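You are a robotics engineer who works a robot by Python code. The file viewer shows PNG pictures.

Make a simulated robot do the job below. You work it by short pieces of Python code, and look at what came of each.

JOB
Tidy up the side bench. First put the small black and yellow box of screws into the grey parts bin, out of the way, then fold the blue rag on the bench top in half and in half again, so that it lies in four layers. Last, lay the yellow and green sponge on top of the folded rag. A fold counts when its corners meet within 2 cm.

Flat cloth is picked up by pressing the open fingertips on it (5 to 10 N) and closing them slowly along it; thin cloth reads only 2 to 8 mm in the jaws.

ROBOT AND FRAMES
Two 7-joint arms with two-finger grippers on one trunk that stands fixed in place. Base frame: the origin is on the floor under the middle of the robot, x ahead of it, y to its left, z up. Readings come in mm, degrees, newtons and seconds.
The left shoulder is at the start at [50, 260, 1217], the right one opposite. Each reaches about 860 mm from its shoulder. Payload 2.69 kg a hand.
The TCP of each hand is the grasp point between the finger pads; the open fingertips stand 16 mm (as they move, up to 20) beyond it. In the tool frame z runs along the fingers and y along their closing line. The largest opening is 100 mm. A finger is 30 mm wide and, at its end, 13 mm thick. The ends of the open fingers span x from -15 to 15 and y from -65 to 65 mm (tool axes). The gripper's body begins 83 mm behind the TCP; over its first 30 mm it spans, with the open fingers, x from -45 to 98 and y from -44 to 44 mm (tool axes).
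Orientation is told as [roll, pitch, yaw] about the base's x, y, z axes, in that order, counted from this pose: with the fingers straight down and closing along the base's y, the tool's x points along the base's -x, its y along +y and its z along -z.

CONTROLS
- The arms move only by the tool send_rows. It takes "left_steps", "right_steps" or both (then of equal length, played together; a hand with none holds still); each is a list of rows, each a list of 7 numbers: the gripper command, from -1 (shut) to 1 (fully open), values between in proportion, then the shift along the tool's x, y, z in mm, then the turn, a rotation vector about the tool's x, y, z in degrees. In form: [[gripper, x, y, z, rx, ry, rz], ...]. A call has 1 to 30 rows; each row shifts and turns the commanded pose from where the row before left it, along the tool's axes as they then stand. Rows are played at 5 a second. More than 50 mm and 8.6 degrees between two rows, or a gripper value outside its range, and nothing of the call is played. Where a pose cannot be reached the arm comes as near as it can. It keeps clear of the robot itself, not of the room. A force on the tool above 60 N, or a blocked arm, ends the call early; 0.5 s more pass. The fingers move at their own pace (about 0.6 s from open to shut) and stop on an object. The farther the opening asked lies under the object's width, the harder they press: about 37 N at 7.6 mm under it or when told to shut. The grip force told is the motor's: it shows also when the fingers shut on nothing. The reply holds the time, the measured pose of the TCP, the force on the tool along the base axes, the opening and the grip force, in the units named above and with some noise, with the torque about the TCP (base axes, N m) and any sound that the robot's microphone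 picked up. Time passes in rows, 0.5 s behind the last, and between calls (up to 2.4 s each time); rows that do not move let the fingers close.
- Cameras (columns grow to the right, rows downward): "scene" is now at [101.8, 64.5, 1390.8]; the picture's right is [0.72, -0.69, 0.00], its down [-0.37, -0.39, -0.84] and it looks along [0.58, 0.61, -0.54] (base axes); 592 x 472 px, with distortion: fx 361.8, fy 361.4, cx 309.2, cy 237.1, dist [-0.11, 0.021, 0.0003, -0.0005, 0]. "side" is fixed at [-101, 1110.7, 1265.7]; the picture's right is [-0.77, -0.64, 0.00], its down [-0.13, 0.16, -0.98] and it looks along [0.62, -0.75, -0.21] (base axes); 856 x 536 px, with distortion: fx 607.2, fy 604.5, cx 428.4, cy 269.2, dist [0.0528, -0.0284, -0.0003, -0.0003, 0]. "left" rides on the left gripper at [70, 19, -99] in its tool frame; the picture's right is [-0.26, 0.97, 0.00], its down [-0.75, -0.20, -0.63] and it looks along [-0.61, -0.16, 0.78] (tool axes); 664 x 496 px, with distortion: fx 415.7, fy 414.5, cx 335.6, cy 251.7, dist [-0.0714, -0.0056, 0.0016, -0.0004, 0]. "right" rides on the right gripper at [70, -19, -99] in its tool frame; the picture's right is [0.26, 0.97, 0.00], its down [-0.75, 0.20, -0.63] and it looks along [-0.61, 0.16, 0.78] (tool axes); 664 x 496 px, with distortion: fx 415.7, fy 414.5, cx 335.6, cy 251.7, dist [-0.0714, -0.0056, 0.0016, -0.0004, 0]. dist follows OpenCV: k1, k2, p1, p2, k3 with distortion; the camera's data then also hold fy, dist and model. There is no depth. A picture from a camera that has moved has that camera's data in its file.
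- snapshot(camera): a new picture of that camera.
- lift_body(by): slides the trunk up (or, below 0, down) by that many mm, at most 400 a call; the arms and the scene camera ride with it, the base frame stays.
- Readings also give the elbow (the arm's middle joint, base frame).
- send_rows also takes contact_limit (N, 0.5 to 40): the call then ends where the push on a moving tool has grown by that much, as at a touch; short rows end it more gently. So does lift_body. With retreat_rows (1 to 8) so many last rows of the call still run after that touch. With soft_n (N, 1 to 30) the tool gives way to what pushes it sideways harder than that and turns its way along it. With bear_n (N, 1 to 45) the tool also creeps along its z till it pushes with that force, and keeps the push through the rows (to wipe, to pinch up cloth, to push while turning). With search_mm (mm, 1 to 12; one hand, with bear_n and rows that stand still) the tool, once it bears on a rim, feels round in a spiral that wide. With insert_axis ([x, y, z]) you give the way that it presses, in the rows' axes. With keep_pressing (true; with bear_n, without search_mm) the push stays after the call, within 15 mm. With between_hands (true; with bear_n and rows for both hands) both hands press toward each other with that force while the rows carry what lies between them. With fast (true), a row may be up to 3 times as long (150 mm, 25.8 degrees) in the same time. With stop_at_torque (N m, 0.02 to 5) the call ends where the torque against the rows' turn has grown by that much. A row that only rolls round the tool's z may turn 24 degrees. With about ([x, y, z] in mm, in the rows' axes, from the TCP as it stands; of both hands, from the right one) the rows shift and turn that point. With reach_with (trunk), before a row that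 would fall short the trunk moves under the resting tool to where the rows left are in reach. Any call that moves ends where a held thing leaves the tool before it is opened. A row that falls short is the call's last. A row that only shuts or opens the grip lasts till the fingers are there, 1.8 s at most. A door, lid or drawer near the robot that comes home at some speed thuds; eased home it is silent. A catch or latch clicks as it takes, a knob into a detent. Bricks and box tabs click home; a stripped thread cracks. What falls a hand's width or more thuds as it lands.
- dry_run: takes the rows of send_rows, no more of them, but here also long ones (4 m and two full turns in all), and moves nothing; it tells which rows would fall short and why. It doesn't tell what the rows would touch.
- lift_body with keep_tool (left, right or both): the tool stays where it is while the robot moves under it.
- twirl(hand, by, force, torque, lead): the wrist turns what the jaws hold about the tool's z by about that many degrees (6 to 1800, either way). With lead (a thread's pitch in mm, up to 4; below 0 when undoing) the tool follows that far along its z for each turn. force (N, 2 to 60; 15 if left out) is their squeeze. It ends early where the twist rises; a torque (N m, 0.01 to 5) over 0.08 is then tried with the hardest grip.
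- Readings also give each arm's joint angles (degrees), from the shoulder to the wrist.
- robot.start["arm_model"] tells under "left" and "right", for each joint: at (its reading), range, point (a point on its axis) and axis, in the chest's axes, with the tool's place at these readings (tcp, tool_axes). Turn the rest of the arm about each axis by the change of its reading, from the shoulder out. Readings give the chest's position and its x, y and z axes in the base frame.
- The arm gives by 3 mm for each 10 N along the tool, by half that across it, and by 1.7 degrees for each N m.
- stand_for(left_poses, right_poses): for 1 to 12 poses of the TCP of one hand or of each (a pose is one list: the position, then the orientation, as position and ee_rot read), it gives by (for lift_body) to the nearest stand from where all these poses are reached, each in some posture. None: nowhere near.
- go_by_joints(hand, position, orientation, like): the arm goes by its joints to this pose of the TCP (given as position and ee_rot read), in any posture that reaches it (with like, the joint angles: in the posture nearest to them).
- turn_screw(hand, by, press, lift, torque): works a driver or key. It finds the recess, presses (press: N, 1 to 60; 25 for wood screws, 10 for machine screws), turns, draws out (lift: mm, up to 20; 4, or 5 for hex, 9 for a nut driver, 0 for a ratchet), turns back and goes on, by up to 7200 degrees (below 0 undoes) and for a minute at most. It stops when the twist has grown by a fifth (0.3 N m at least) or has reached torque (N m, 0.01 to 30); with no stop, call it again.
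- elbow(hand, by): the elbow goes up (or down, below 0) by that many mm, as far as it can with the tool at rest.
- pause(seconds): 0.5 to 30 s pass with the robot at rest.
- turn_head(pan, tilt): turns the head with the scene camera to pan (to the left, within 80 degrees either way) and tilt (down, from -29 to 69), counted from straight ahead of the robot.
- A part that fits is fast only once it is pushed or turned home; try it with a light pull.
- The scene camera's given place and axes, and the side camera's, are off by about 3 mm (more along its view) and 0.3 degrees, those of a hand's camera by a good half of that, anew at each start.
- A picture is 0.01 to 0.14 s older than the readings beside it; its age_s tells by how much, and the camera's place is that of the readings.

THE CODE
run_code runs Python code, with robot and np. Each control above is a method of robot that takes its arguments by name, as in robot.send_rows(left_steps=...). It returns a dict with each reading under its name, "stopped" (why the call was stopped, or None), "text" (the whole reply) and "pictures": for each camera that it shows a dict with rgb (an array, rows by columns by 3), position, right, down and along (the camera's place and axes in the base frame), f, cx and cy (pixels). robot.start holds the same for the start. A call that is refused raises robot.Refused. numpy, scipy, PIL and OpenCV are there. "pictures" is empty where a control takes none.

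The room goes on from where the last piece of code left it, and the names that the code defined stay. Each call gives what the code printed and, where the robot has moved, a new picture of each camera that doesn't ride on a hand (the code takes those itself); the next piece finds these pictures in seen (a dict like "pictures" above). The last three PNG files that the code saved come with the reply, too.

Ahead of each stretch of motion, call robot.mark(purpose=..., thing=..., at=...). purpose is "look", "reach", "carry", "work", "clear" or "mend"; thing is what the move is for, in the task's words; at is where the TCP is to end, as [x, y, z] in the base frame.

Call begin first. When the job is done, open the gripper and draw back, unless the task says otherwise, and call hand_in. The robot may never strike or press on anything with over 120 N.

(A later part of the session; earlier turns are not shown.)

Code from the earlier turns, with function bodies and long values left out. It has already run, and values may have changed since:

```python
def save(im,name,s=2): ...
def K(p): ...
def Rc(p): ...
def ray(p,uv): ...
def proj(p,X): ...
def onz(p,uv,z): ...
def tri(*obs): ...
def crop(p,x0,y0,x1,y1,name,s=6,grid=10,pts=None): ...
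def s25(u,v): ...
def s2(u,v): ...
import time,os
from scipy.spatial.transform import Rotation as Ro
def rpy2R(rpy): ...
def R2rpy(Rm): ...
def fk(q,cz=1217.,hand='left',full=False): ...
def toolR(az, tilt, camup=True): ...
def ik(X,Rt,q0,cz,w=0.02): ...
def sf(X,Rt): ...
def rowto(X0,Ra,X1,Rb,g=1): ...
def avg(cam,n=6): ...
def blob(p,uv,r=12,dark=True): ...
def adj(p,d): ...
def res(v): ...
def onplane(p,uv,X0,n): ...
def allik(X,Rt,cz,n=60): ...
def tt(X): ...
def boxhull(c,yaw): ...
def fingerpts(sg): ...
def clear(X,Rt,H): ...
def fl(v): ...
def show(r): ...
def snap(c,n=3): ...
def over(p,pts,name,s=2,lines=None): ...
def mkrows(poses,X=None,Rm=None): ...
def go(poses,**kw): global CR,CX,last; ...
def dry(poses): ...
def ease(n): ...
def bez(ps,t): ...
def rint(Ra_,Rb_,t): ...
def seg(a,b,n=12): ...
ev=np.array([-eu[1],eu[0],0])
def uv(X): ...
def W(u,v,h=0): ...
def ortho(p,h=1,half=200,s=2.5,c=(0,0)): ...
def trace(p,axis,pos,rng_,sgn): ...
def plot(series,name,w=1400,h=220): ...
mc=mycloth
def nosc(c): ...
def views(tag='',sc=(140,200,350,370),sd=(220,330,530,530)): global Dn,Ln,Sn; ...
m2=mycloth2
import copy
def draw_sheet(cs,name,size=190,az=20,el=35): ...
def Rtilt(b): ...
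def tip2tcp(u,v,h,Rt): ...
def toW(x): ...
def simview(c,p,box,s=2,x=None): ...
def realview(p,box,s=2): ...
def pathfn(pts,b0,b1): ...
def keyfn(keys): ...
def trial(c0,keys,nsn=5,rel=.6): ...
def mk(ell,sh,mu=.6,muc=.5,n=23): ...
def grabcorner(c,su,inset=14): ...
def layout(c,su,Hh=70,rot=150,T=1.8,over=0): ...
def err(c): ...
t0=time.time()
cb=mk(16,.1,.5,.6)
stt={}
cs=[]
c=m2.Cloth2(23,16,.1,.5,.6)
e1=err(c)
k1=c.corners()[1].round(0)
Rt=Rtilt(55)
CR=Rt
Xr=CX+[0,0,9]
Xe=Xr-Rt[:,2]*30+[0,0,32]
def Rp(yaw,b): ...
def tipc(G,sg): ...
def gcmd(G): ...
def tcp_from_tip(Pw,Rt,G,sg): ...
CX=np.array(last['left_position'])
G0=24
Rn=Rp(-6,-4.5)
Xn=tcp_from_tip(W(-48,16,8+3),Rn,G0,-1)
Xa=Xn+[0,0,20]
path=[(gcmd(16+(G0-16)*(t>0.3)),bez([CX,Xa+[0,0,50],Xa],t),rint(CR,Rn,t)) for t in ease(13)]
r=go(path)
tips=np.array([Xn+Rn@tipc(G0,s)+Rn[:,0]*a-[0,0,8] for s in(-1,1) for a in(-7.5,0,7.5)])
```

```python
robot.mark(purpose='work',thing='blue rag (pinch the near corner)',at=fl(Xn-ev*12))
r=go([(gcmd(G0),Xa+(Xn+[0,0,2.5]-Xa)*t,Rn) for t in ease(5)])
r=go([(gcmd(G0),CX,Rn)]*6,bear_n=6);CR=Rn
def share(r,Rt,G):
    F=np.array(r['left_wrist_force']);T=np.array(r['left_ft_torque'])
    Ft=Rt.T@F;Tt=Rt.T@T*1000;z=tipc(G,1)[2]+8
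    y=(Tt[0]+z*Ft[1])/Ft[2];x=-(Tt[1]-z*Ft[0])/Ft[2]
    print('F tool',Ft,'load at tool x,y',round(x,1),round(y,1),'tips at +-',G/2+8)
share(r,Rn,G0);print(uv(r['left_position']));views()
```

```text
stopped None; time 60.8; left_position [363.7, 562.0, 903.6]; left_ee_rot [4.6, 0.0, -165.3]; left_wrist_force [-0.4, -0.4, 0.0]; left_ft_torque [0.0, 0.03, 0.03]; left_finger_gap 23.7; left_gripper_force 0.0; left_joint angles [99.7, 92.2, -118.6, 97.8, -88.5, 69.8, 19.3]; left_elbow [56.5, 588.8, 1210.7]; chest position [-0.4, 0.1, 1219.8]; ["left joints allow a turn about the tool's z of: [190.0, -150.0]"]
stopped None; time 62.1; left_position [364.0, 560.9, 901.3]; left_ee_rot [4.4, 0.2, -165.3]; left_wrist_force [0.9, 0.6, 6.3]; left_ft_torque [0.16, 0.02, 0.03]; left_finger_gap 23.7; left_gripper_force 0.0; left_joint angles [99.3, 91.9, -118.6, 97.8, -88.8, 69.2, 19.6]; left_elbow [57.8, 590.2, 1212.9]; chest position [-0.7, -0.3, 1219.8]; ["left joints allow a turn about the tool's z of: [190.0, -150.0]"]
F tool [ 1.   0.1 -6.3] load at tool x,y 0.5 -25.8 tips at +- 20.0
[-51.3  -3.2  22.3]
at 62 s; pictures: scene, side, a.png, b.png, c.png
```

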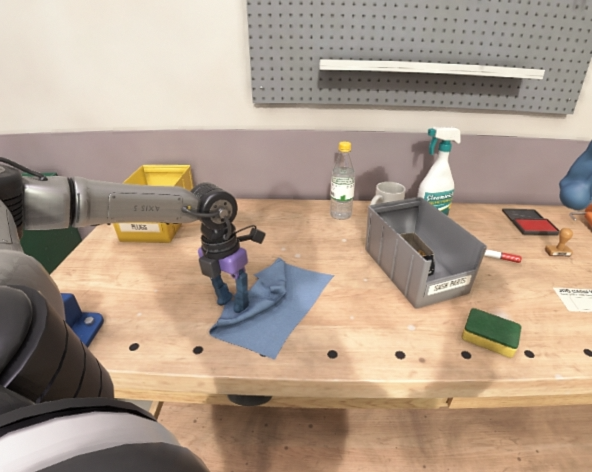

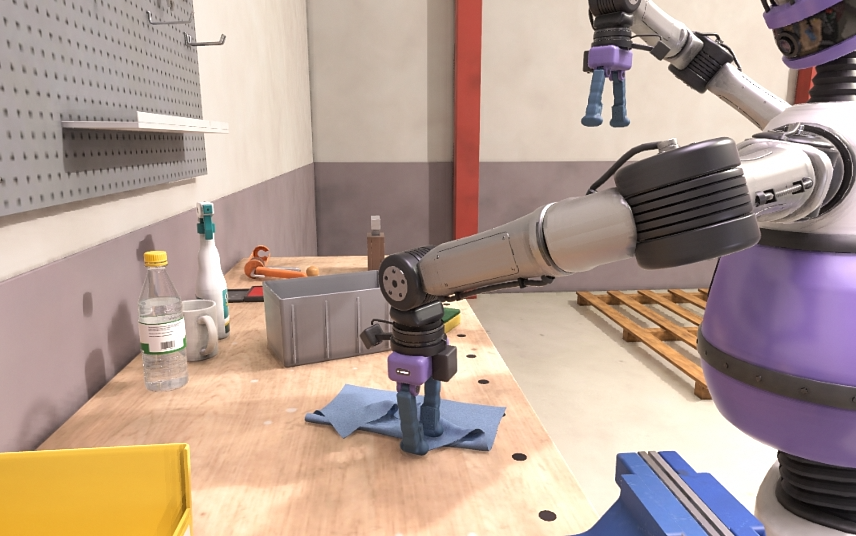

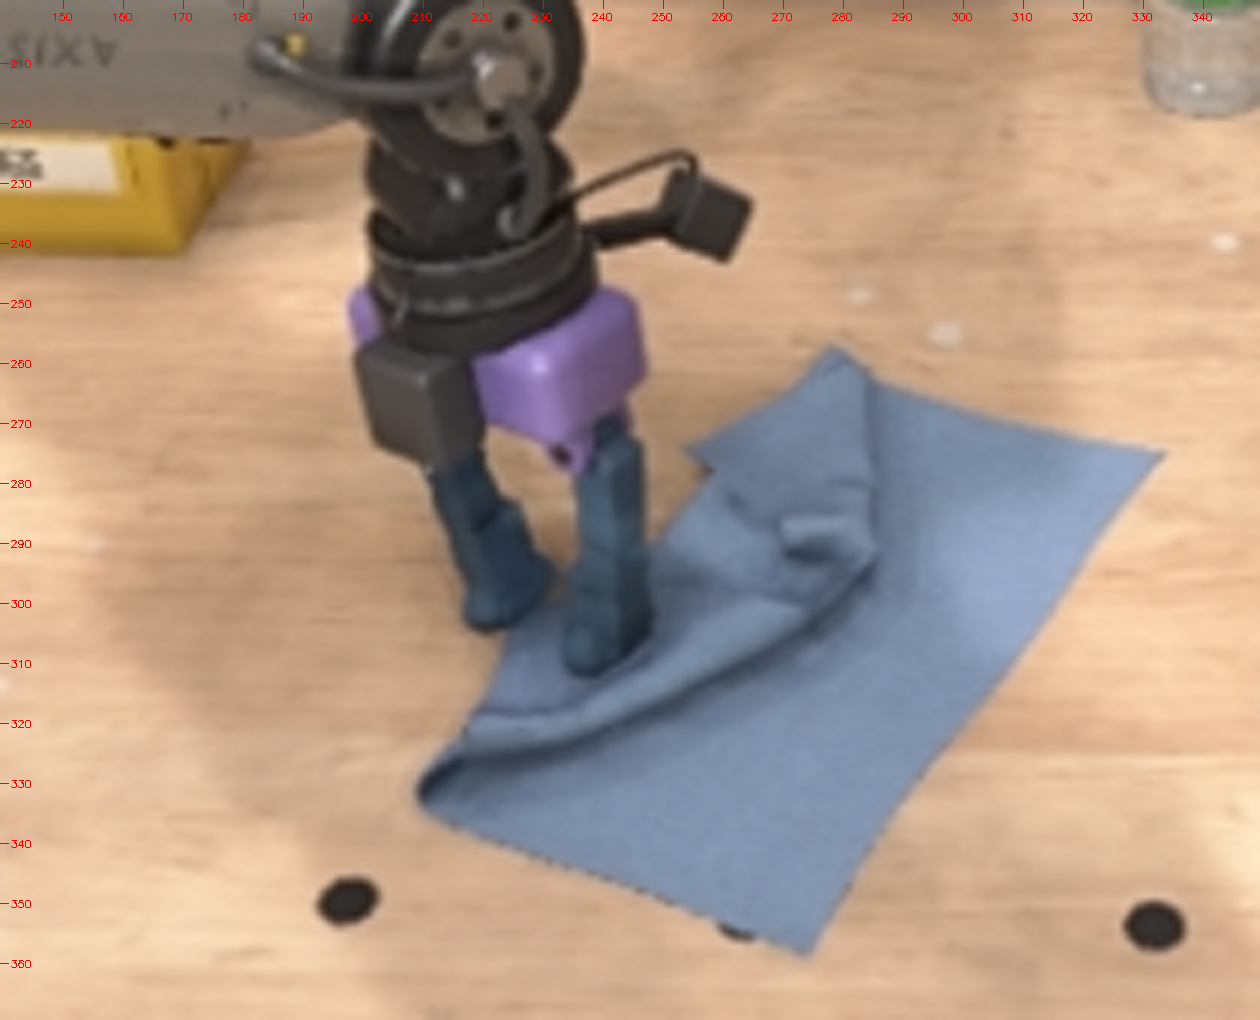

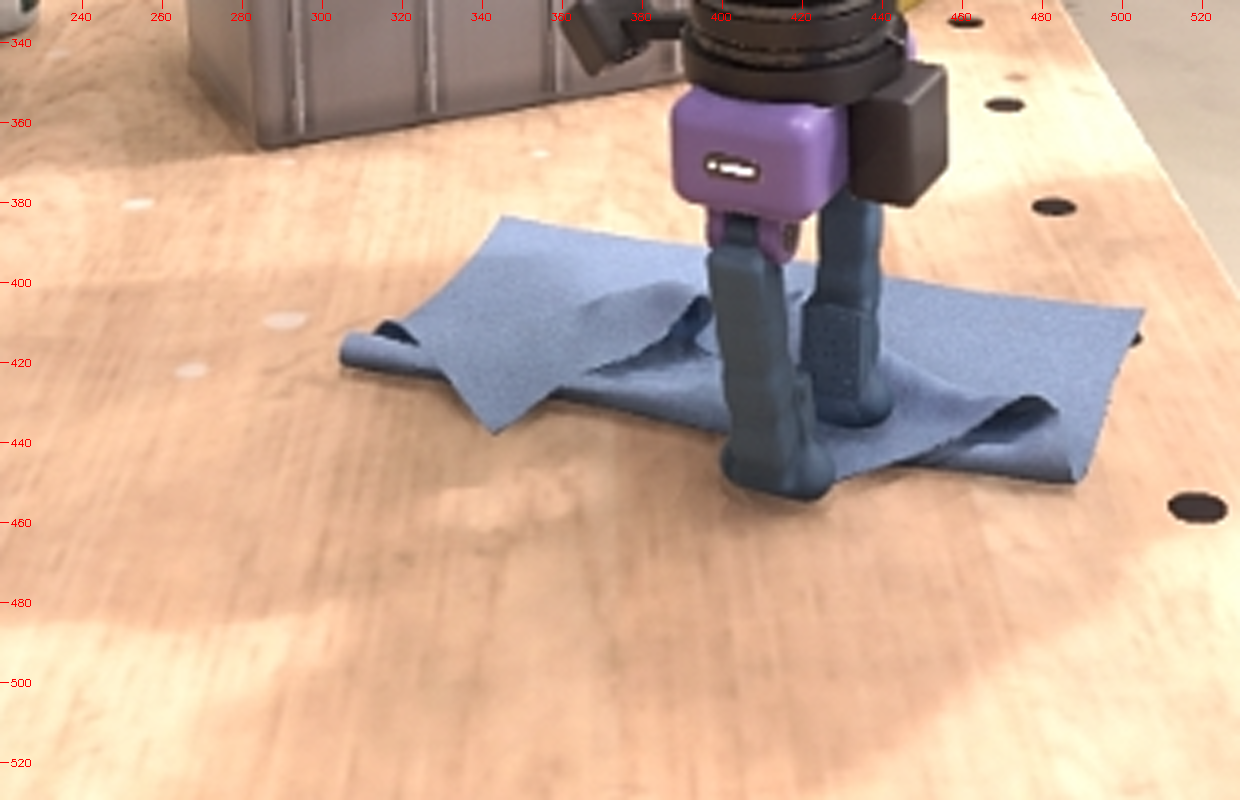

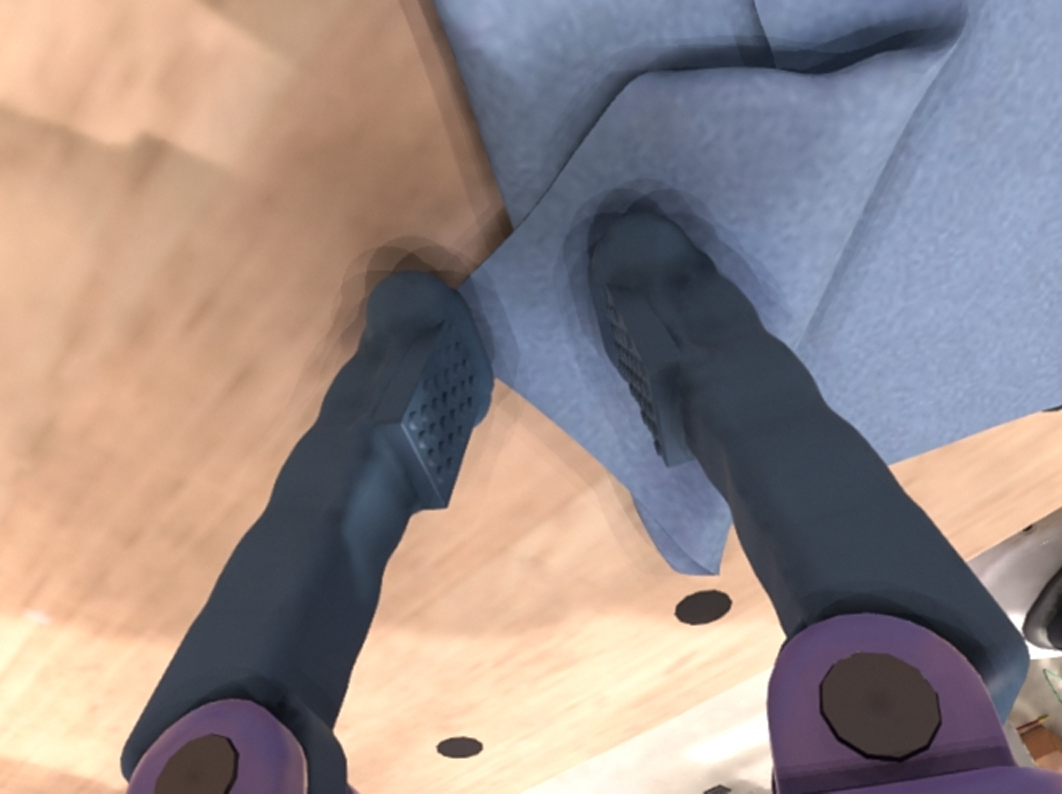

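```python
Po=CX+Rn@tipc(G0,-1)
rows=[]
for b in (-3.5,-2.5,-2.5,-2.5,-2.5):
    Rt=Rp(-6,b);rows.append((gcmd(G0),tcp_from_tip(Po,Rt,G0,-1),Rt))
r=go(rows,bear_n=6);CR=Rt;share(r,Rt,G0);print(uv(r['left_position']))
```

```text
stopped None; time 63.3; left_position [364.3, 560.4, 900.8]; left_ee_rot [2.5, 0.1, -165.4]; left_wrist_force [-1.1, 0.5, 5.4]; left_ft_torque [0.15, 0.03, 0.01]; left_finger_gap 23.7; left_gripper_force 0.1; left_joint angles [99.0, 91.4, -118.6, 98.5, -90.7, 69.7, 21.5]; left_elbow [60.8, 590.1, 1212.1]; chest position [-0.8, -0.4, 1219.8]; ["left joints allow a turn about the tool's z of: [190.0, -150.0]"]
F tool [-0.9 -0.5 -5.4] load at tool x,y 5.0 -26.3 tips at +- 20.0
[-51.2  -3.8  21.8]
at 63 s; pictures: scene, side
```

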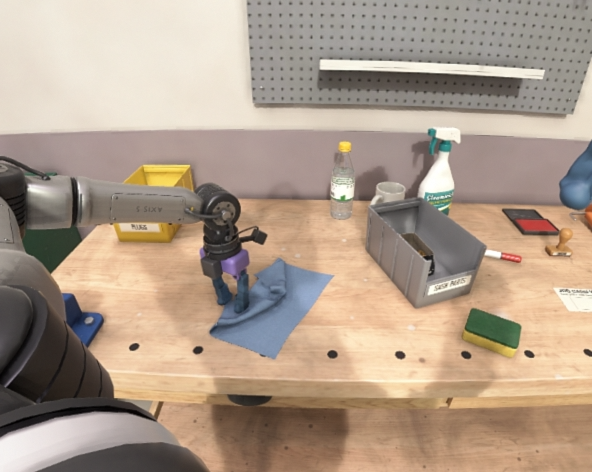

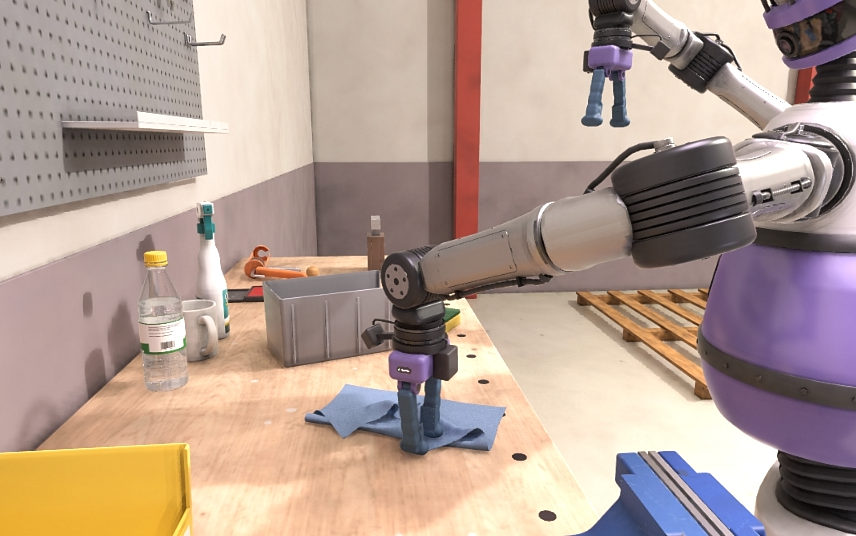

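```python
Pi=CX+CR@tipc(G0,1)
def pinchrows(Pi,yaw,b0,b1,G0,lead=1):
    n=int(G0//3.3);Gs=list(np.linspace(G0,0,n+1)[1:]);rows=[]
    Ga=Gs+[0]*(lead+2);Gg=[G0]*lead+Gs+[0,0]
    for ga,gg in zip(Ga,Gg):
        b=b0+(b1-b0)*(1-ga/G0);Rt=Rp(yaw,b);X=tcp_from_tip(Pi,Rt,max(ga,1.6),1)
        d0=(G0+16)*np.sin(np.radians(-b0));d1=(max(ga,1.6)+16)*np.sin(np.radians(-b))
        X[2]+=d1-d0
        rows.append((gcmd(gg),X,Rt))
    return rows
rows=pinchrows(Pi,-6,-2.5,-4,G0)
r=go(rows,bear_n=6);CR=rows[-1][2];share(r,CR,0);print(uv(r['left_position']));views()
```

```text
stopped None; time 65.8; left_position [368.1, 549.5, 898.3]; left_ee_rot [3.7, 0.2, -165.2]; left_wrist_force [-1.2, 0.2, 5.7]; left_ft_torque [0.04, 0.02, 0.02]; left_finger_gap 1.3; left_gripper_force 37.5; left_joint angles [98.3, 90.9, -118.5, 99.3, -90.0, 68.6, 22.5]; left_elbow [66.8, 589.7, 1210.8]; chest position [-0.7, -0.2, 1219.8]; ["left joints allow a turn about the tool's z of: [190.0, -150.0]"]
F tool [-1.1 -0.1 -5.7] load at tool x,y 1.8 -7.4 tips at +- 8.0
[-51.5 -15.3  19.3]
at 66 s; pictures: scene, side, a.png, b.png, c.png
```

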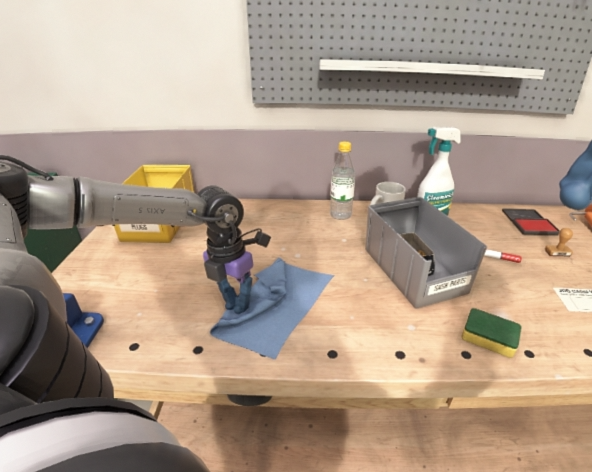

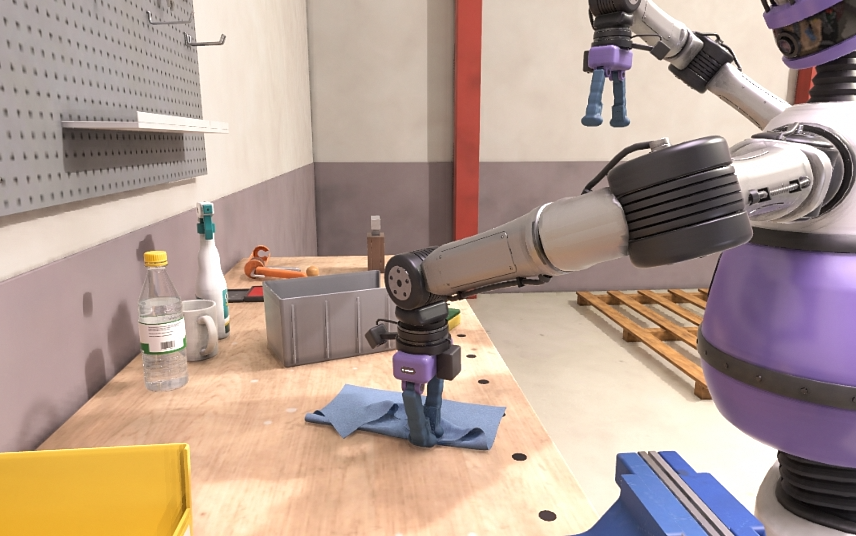

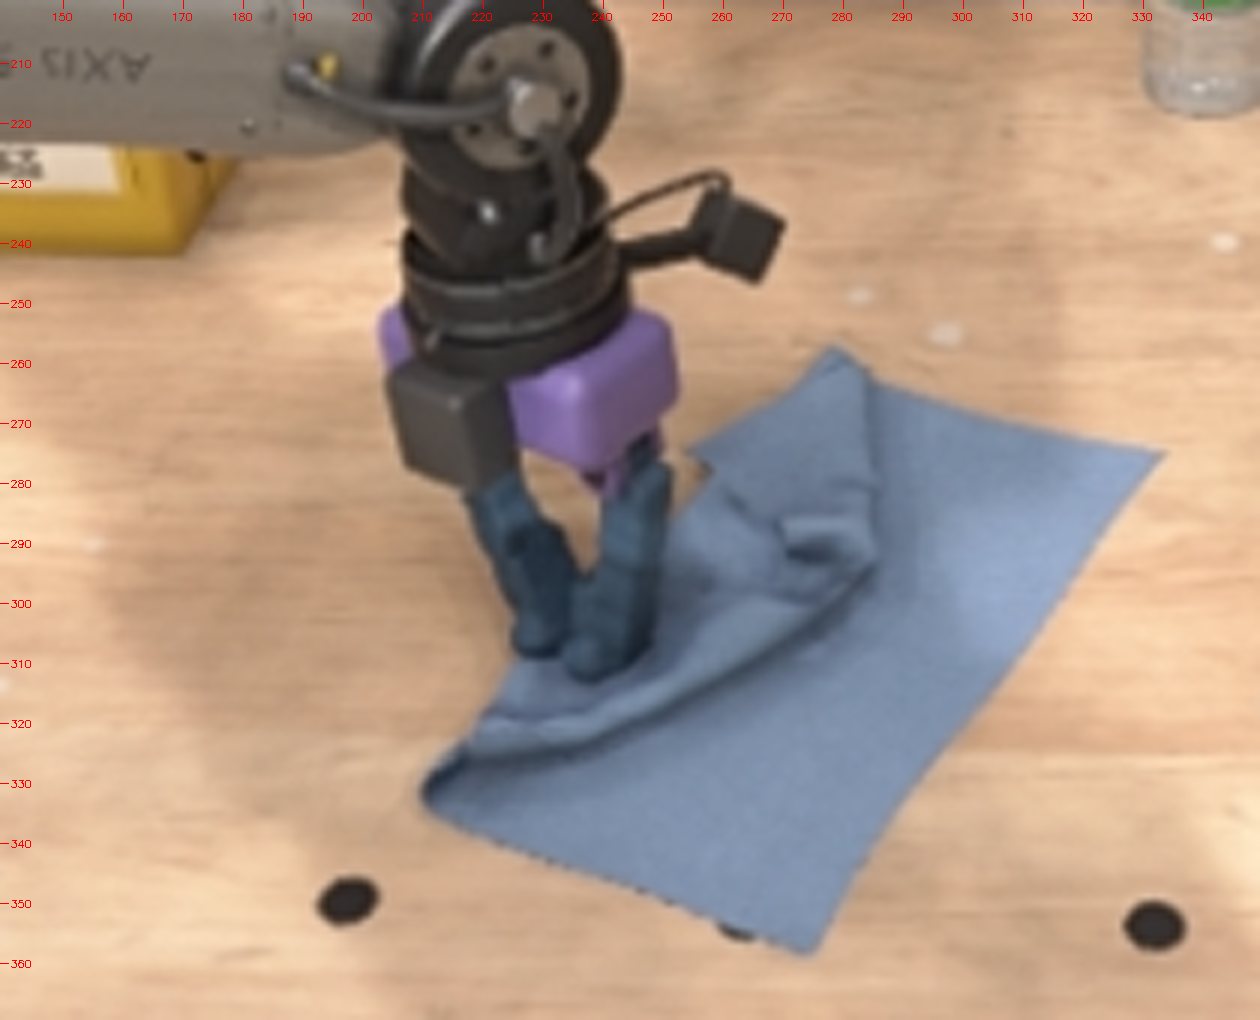

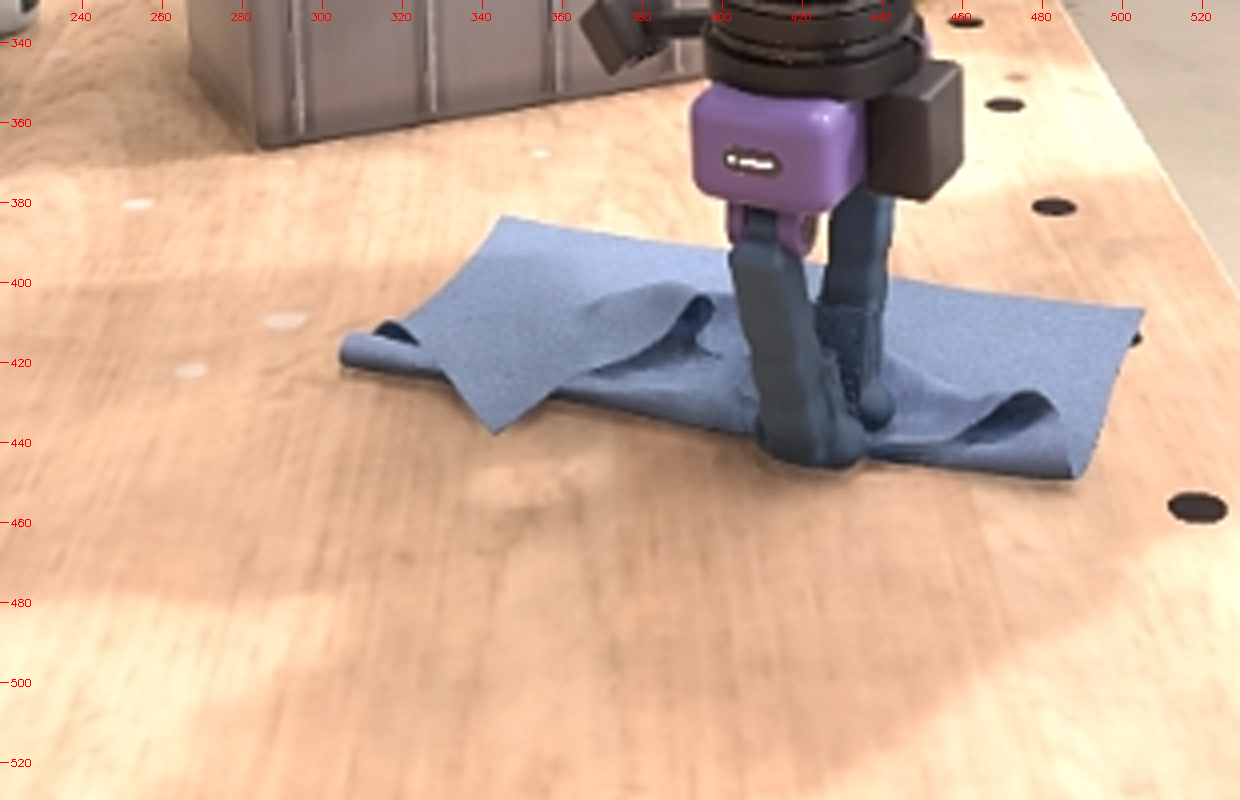

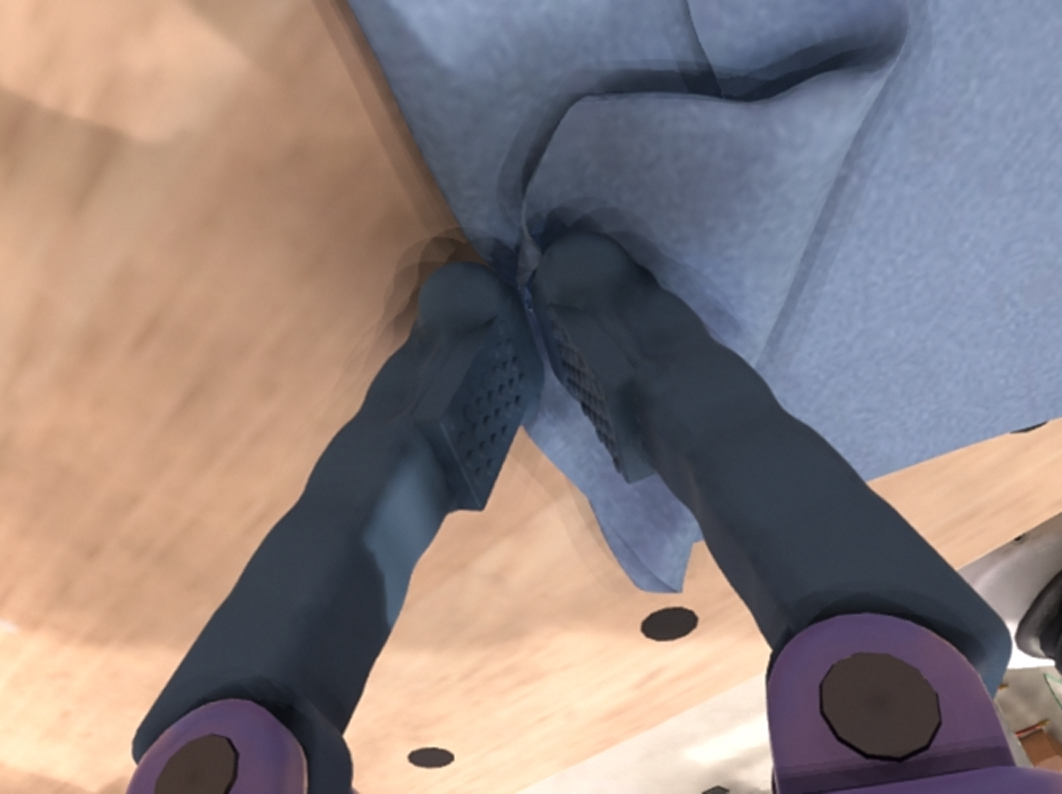

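```python
Xend_n=W(-118,-136,15)
robot.mark(purpose='work',thing='blue rag (lay the near corner on its mate)',at=fl(Xend_n))
CX=CX-[0,0,2]
p0=uv(CX+CR[:,2]*16);print(p0)
path=[]
for t in ease(6):
    Rt=Rp(-6-5*t,-4+9*t);p=bez([p0,p0+[0,0,22],p0+[-7,-14,36]],t);path.append((-1,tip2tcp(*p,Rt),Rt))
r=go(path);views();print(uv(r['left_position']),uv(CX))
```

```text
[-51.6 -16.4   1.3]
stopped None; time 67.8; left_position [366.0, 532.1, 932.0]; left_ee_rot [-5.2, -0.1, -170.5]; left_wrist_force [0.3, -0.4, 0.0]; left_ft_torque [-0.03, -0.01, 0.0]; left_finger_gap 1.3; left_gripper_force 37.4; left_joint angles [99.9, 90.2, -114.7, 107.5, -99.1, 78.3, 28.3]; left_elbow [67.5, 592.7, 1216.5]; chest position [-0.4, 0.0, 1219.8]; ["left joints allow a turn about the tool's z of: [200.0, -140.0]"]
[-59.5 -30.9  53. ] [-58.8 -31.8  53.3]
at 68 s; pictures: scene, side, a.png, b.png, c.png
```

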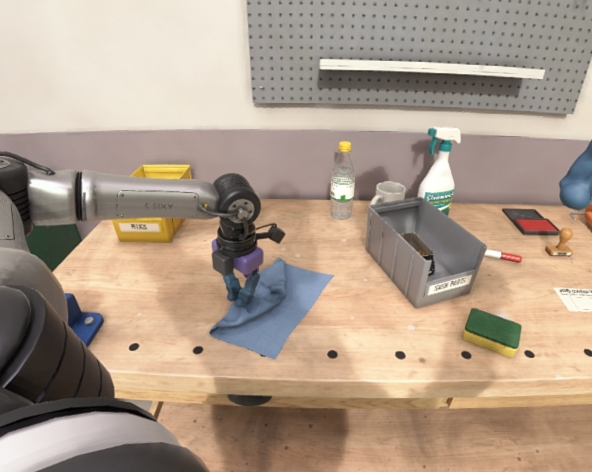

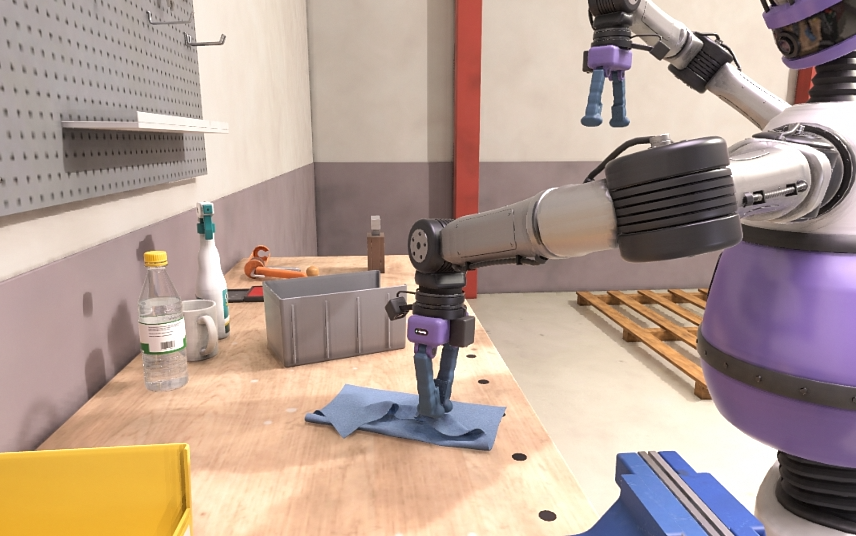

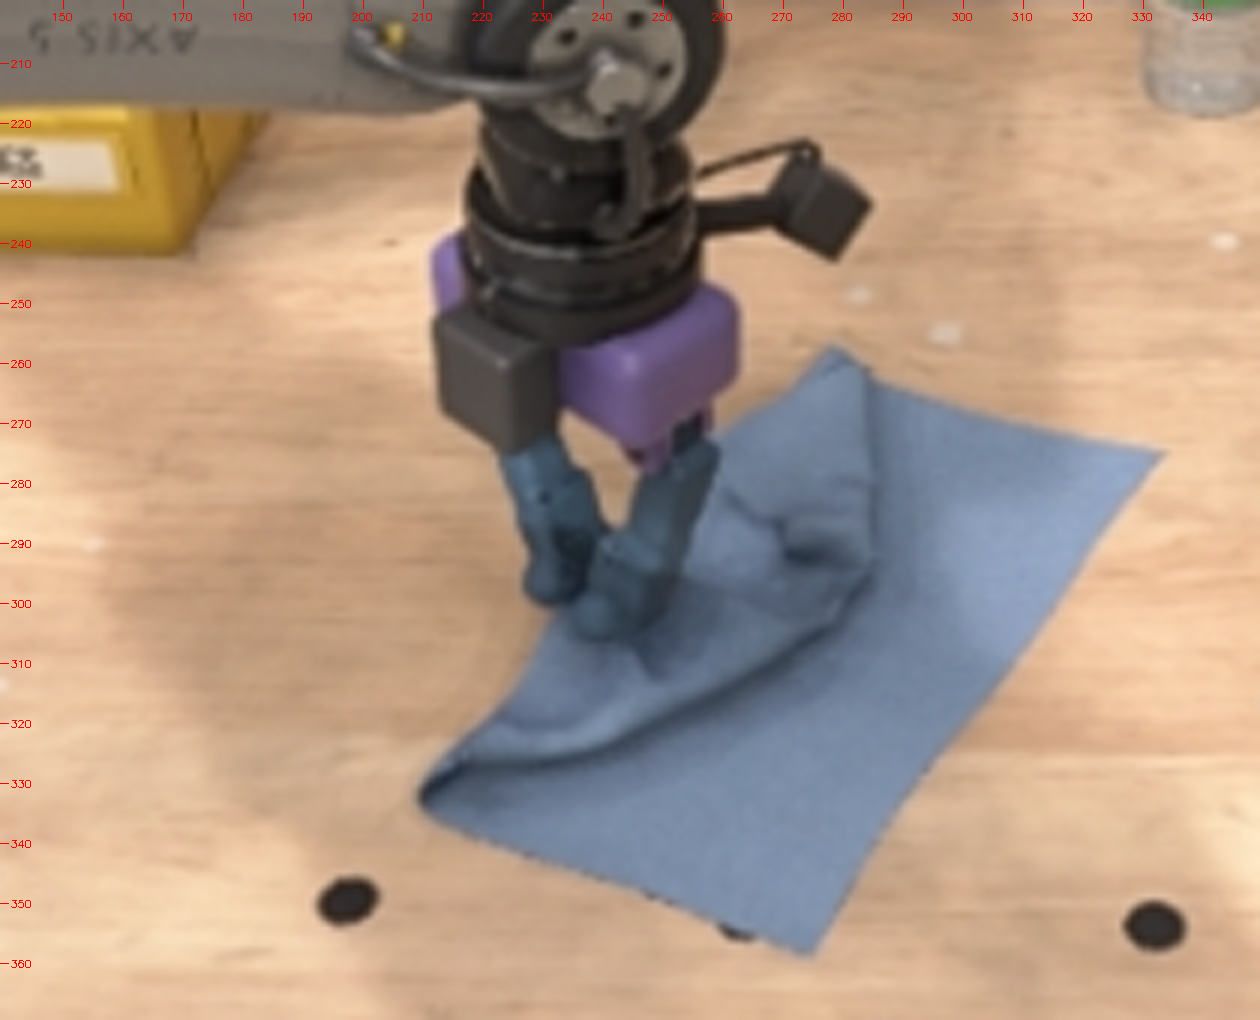

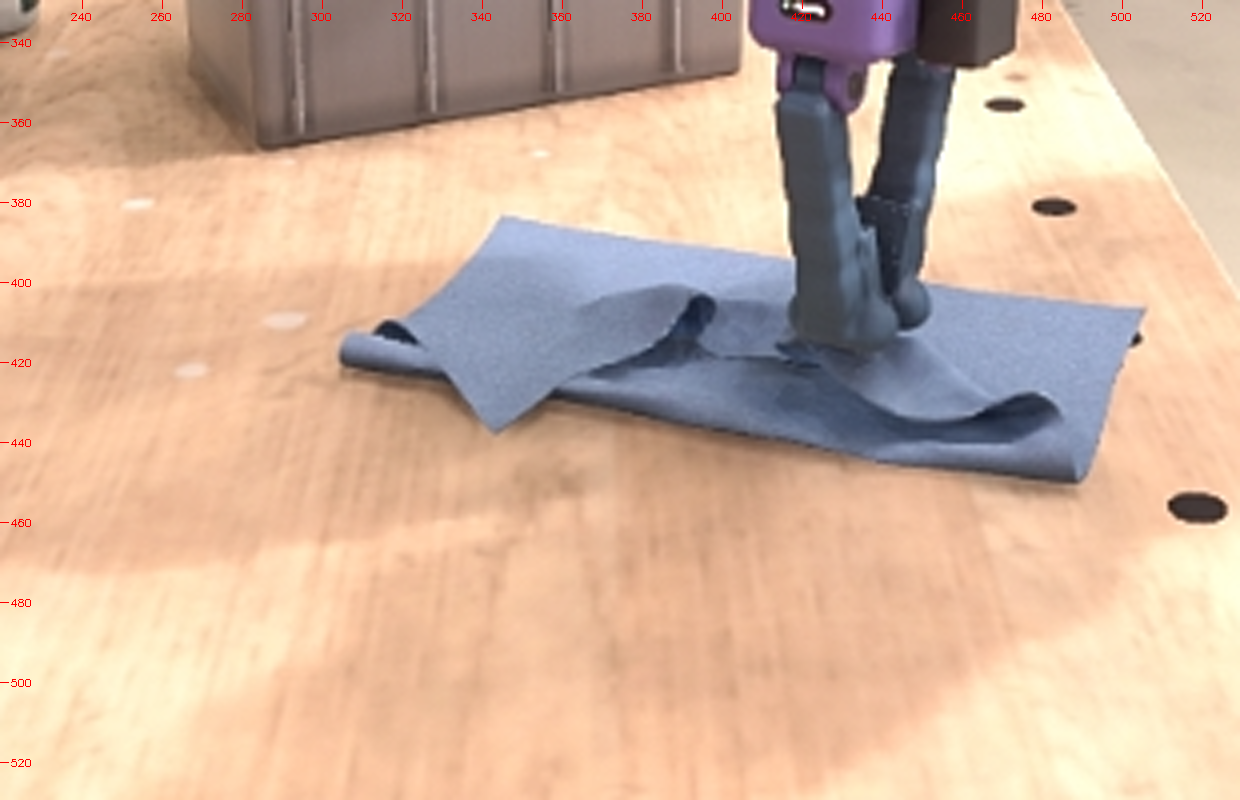

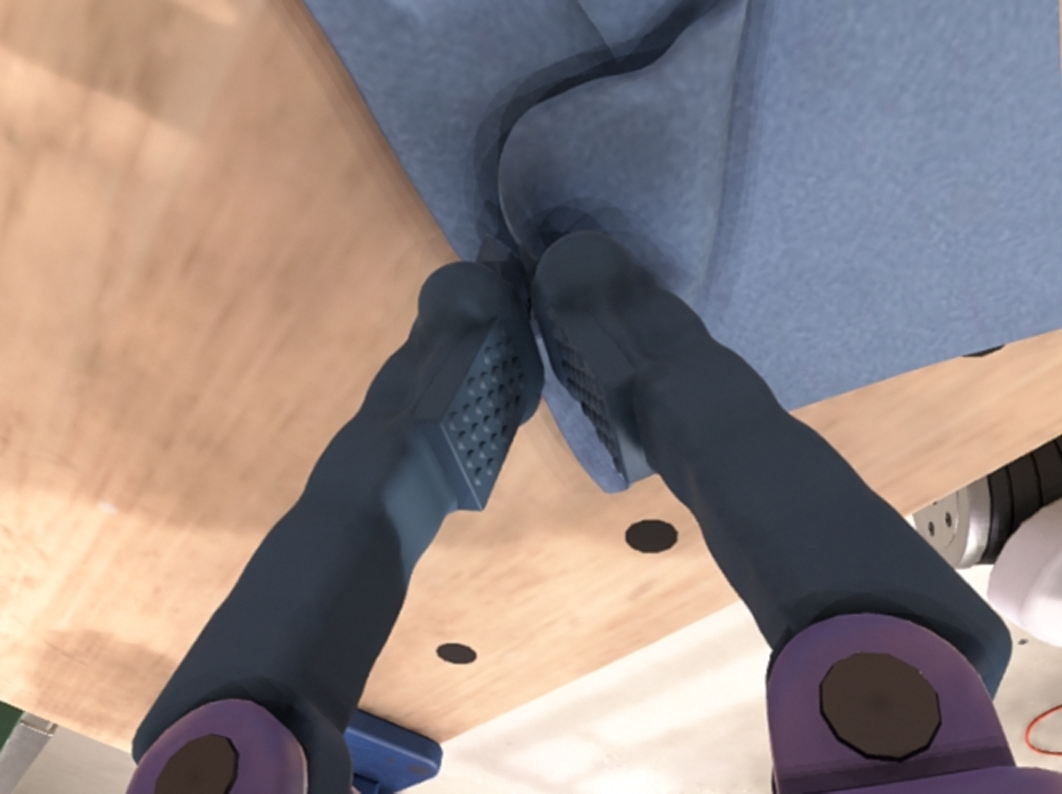

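```python
X,e=tri((Dn,(414.3,416)),(Ln,(486/1.6,238/1.6)));print('tip?',uv(X),e,CR.T@(X-np.array(last['left_position'])))
X,e=tri((Sn,(274.8,359)),(Dn,(506,406.5)));print('N',uv(X),e)
crop(Ln,270,90,390,230,'a.png',7)
crop(Dn,395,385,470,440,'b.png',12)
p1=uv(CX+CR[:,2]*16)
pe=np.array([-110,-131,16.])
path=[]
for t in ease(14):
    Rt=Rp(-11-36*t,5+40*t);p=bez([p1,p1+[-12,-30,32],pe+[8,10,45],pe],t);path.append((-1,tip2tcp(*p,Rt),Rt))
dry(path)
q=np.array(last['left_joint angles'])
for g_,X,Rt in path: q,e=ik(X,Rt,q,1219.8,w=0.05)
print(q,e,fk(q,1219.8,full=True)[2][[3,5]])
```

```text
tip? [-37.  -23.9  28.4] [3.4, 3.4] [20.8 -8.9 25.5]
N [-130.6 -148.5    1. ] [0.2, 0.2]
every row is in reach
[  87.6   65.  -127.1  134.4 -147.7  100.2   54.4] 0.0012150351814029419 [[ 203.1  552.4 1201.3]
 [ 284.   280.8 1051.3]]
at 70 s; pictures: scene, side, a.png, b.png
```

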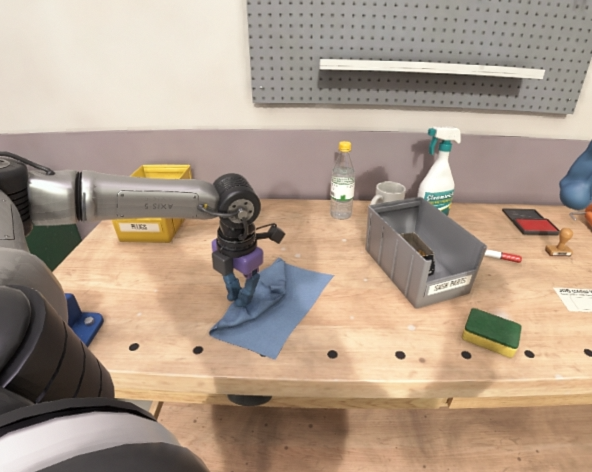

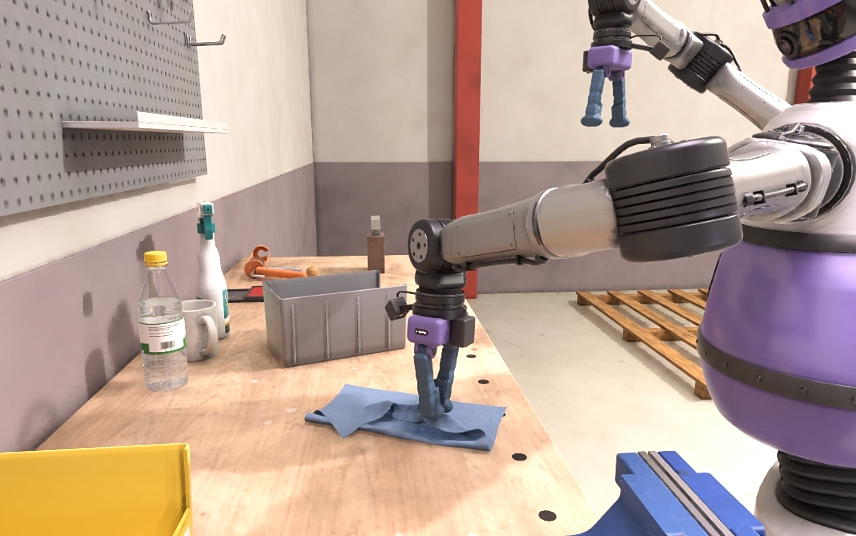

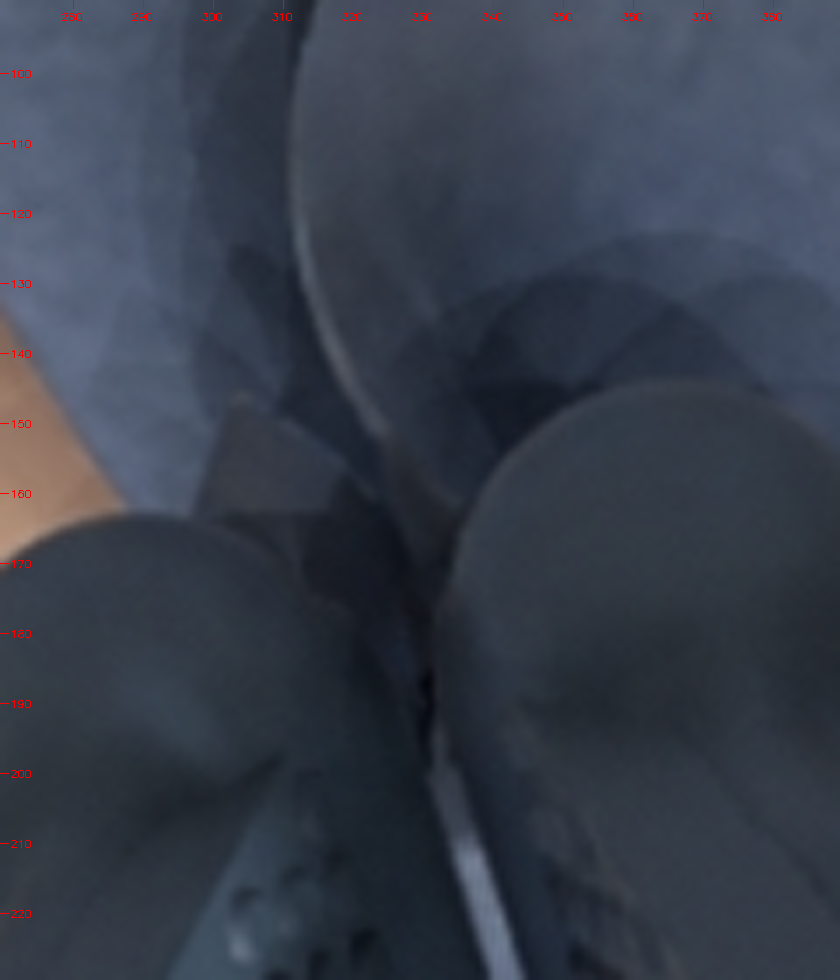

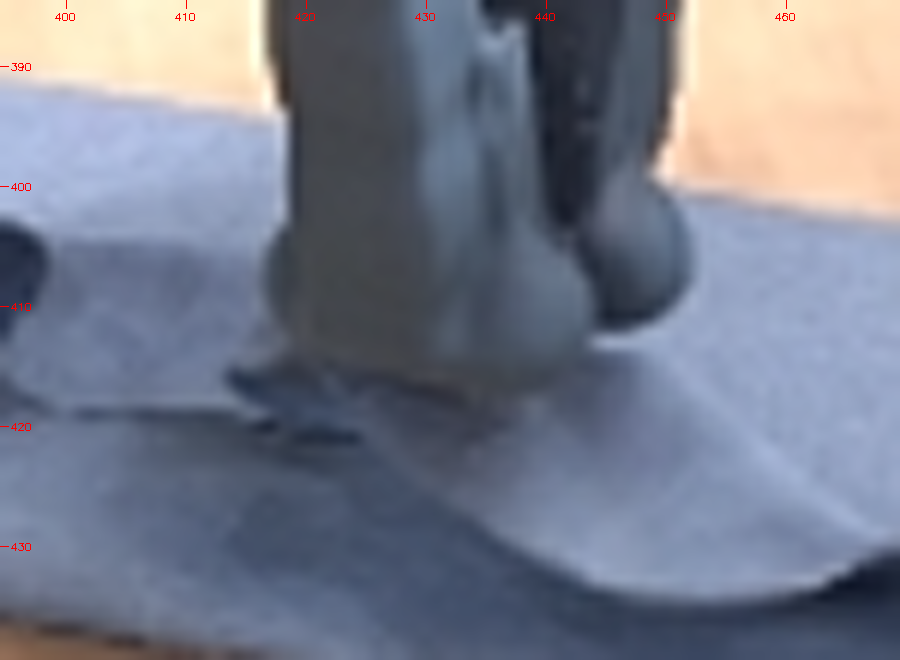

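```python
r=go(path);views(sc=(190,230,370,380),sd=(290,340,560,480));print(uv(r['left_position']),uv(CX))
```

```text
stopped None; time 76.1; left_position [348.0, 411.0, 905.9]; left_ee_rot [-44.9, 0.2, 153.5]; left_wrist_force [-0.1, 0.5, 0.2]; left_ft_torque [0.0, -0.01, 0.01]; left_finger_gap 1.3; left_gripper_force 36.5; left_joint angles [88.0, 65.2, -127.6, 134.6, -147.8, 100.0, 54.7]; left_elbow [202.3, 555.0, 1203.2]; chest position [-0.3, 0.1, 1220.1]; ["left joints allow a turn about the tool's z of: [230.0, -130.0]"]
[-118.8 -138.    26.9] [-118.3 -138.7   27.3]
at 76 s; pictures: scene, side, a.png, b.png, c.png
```

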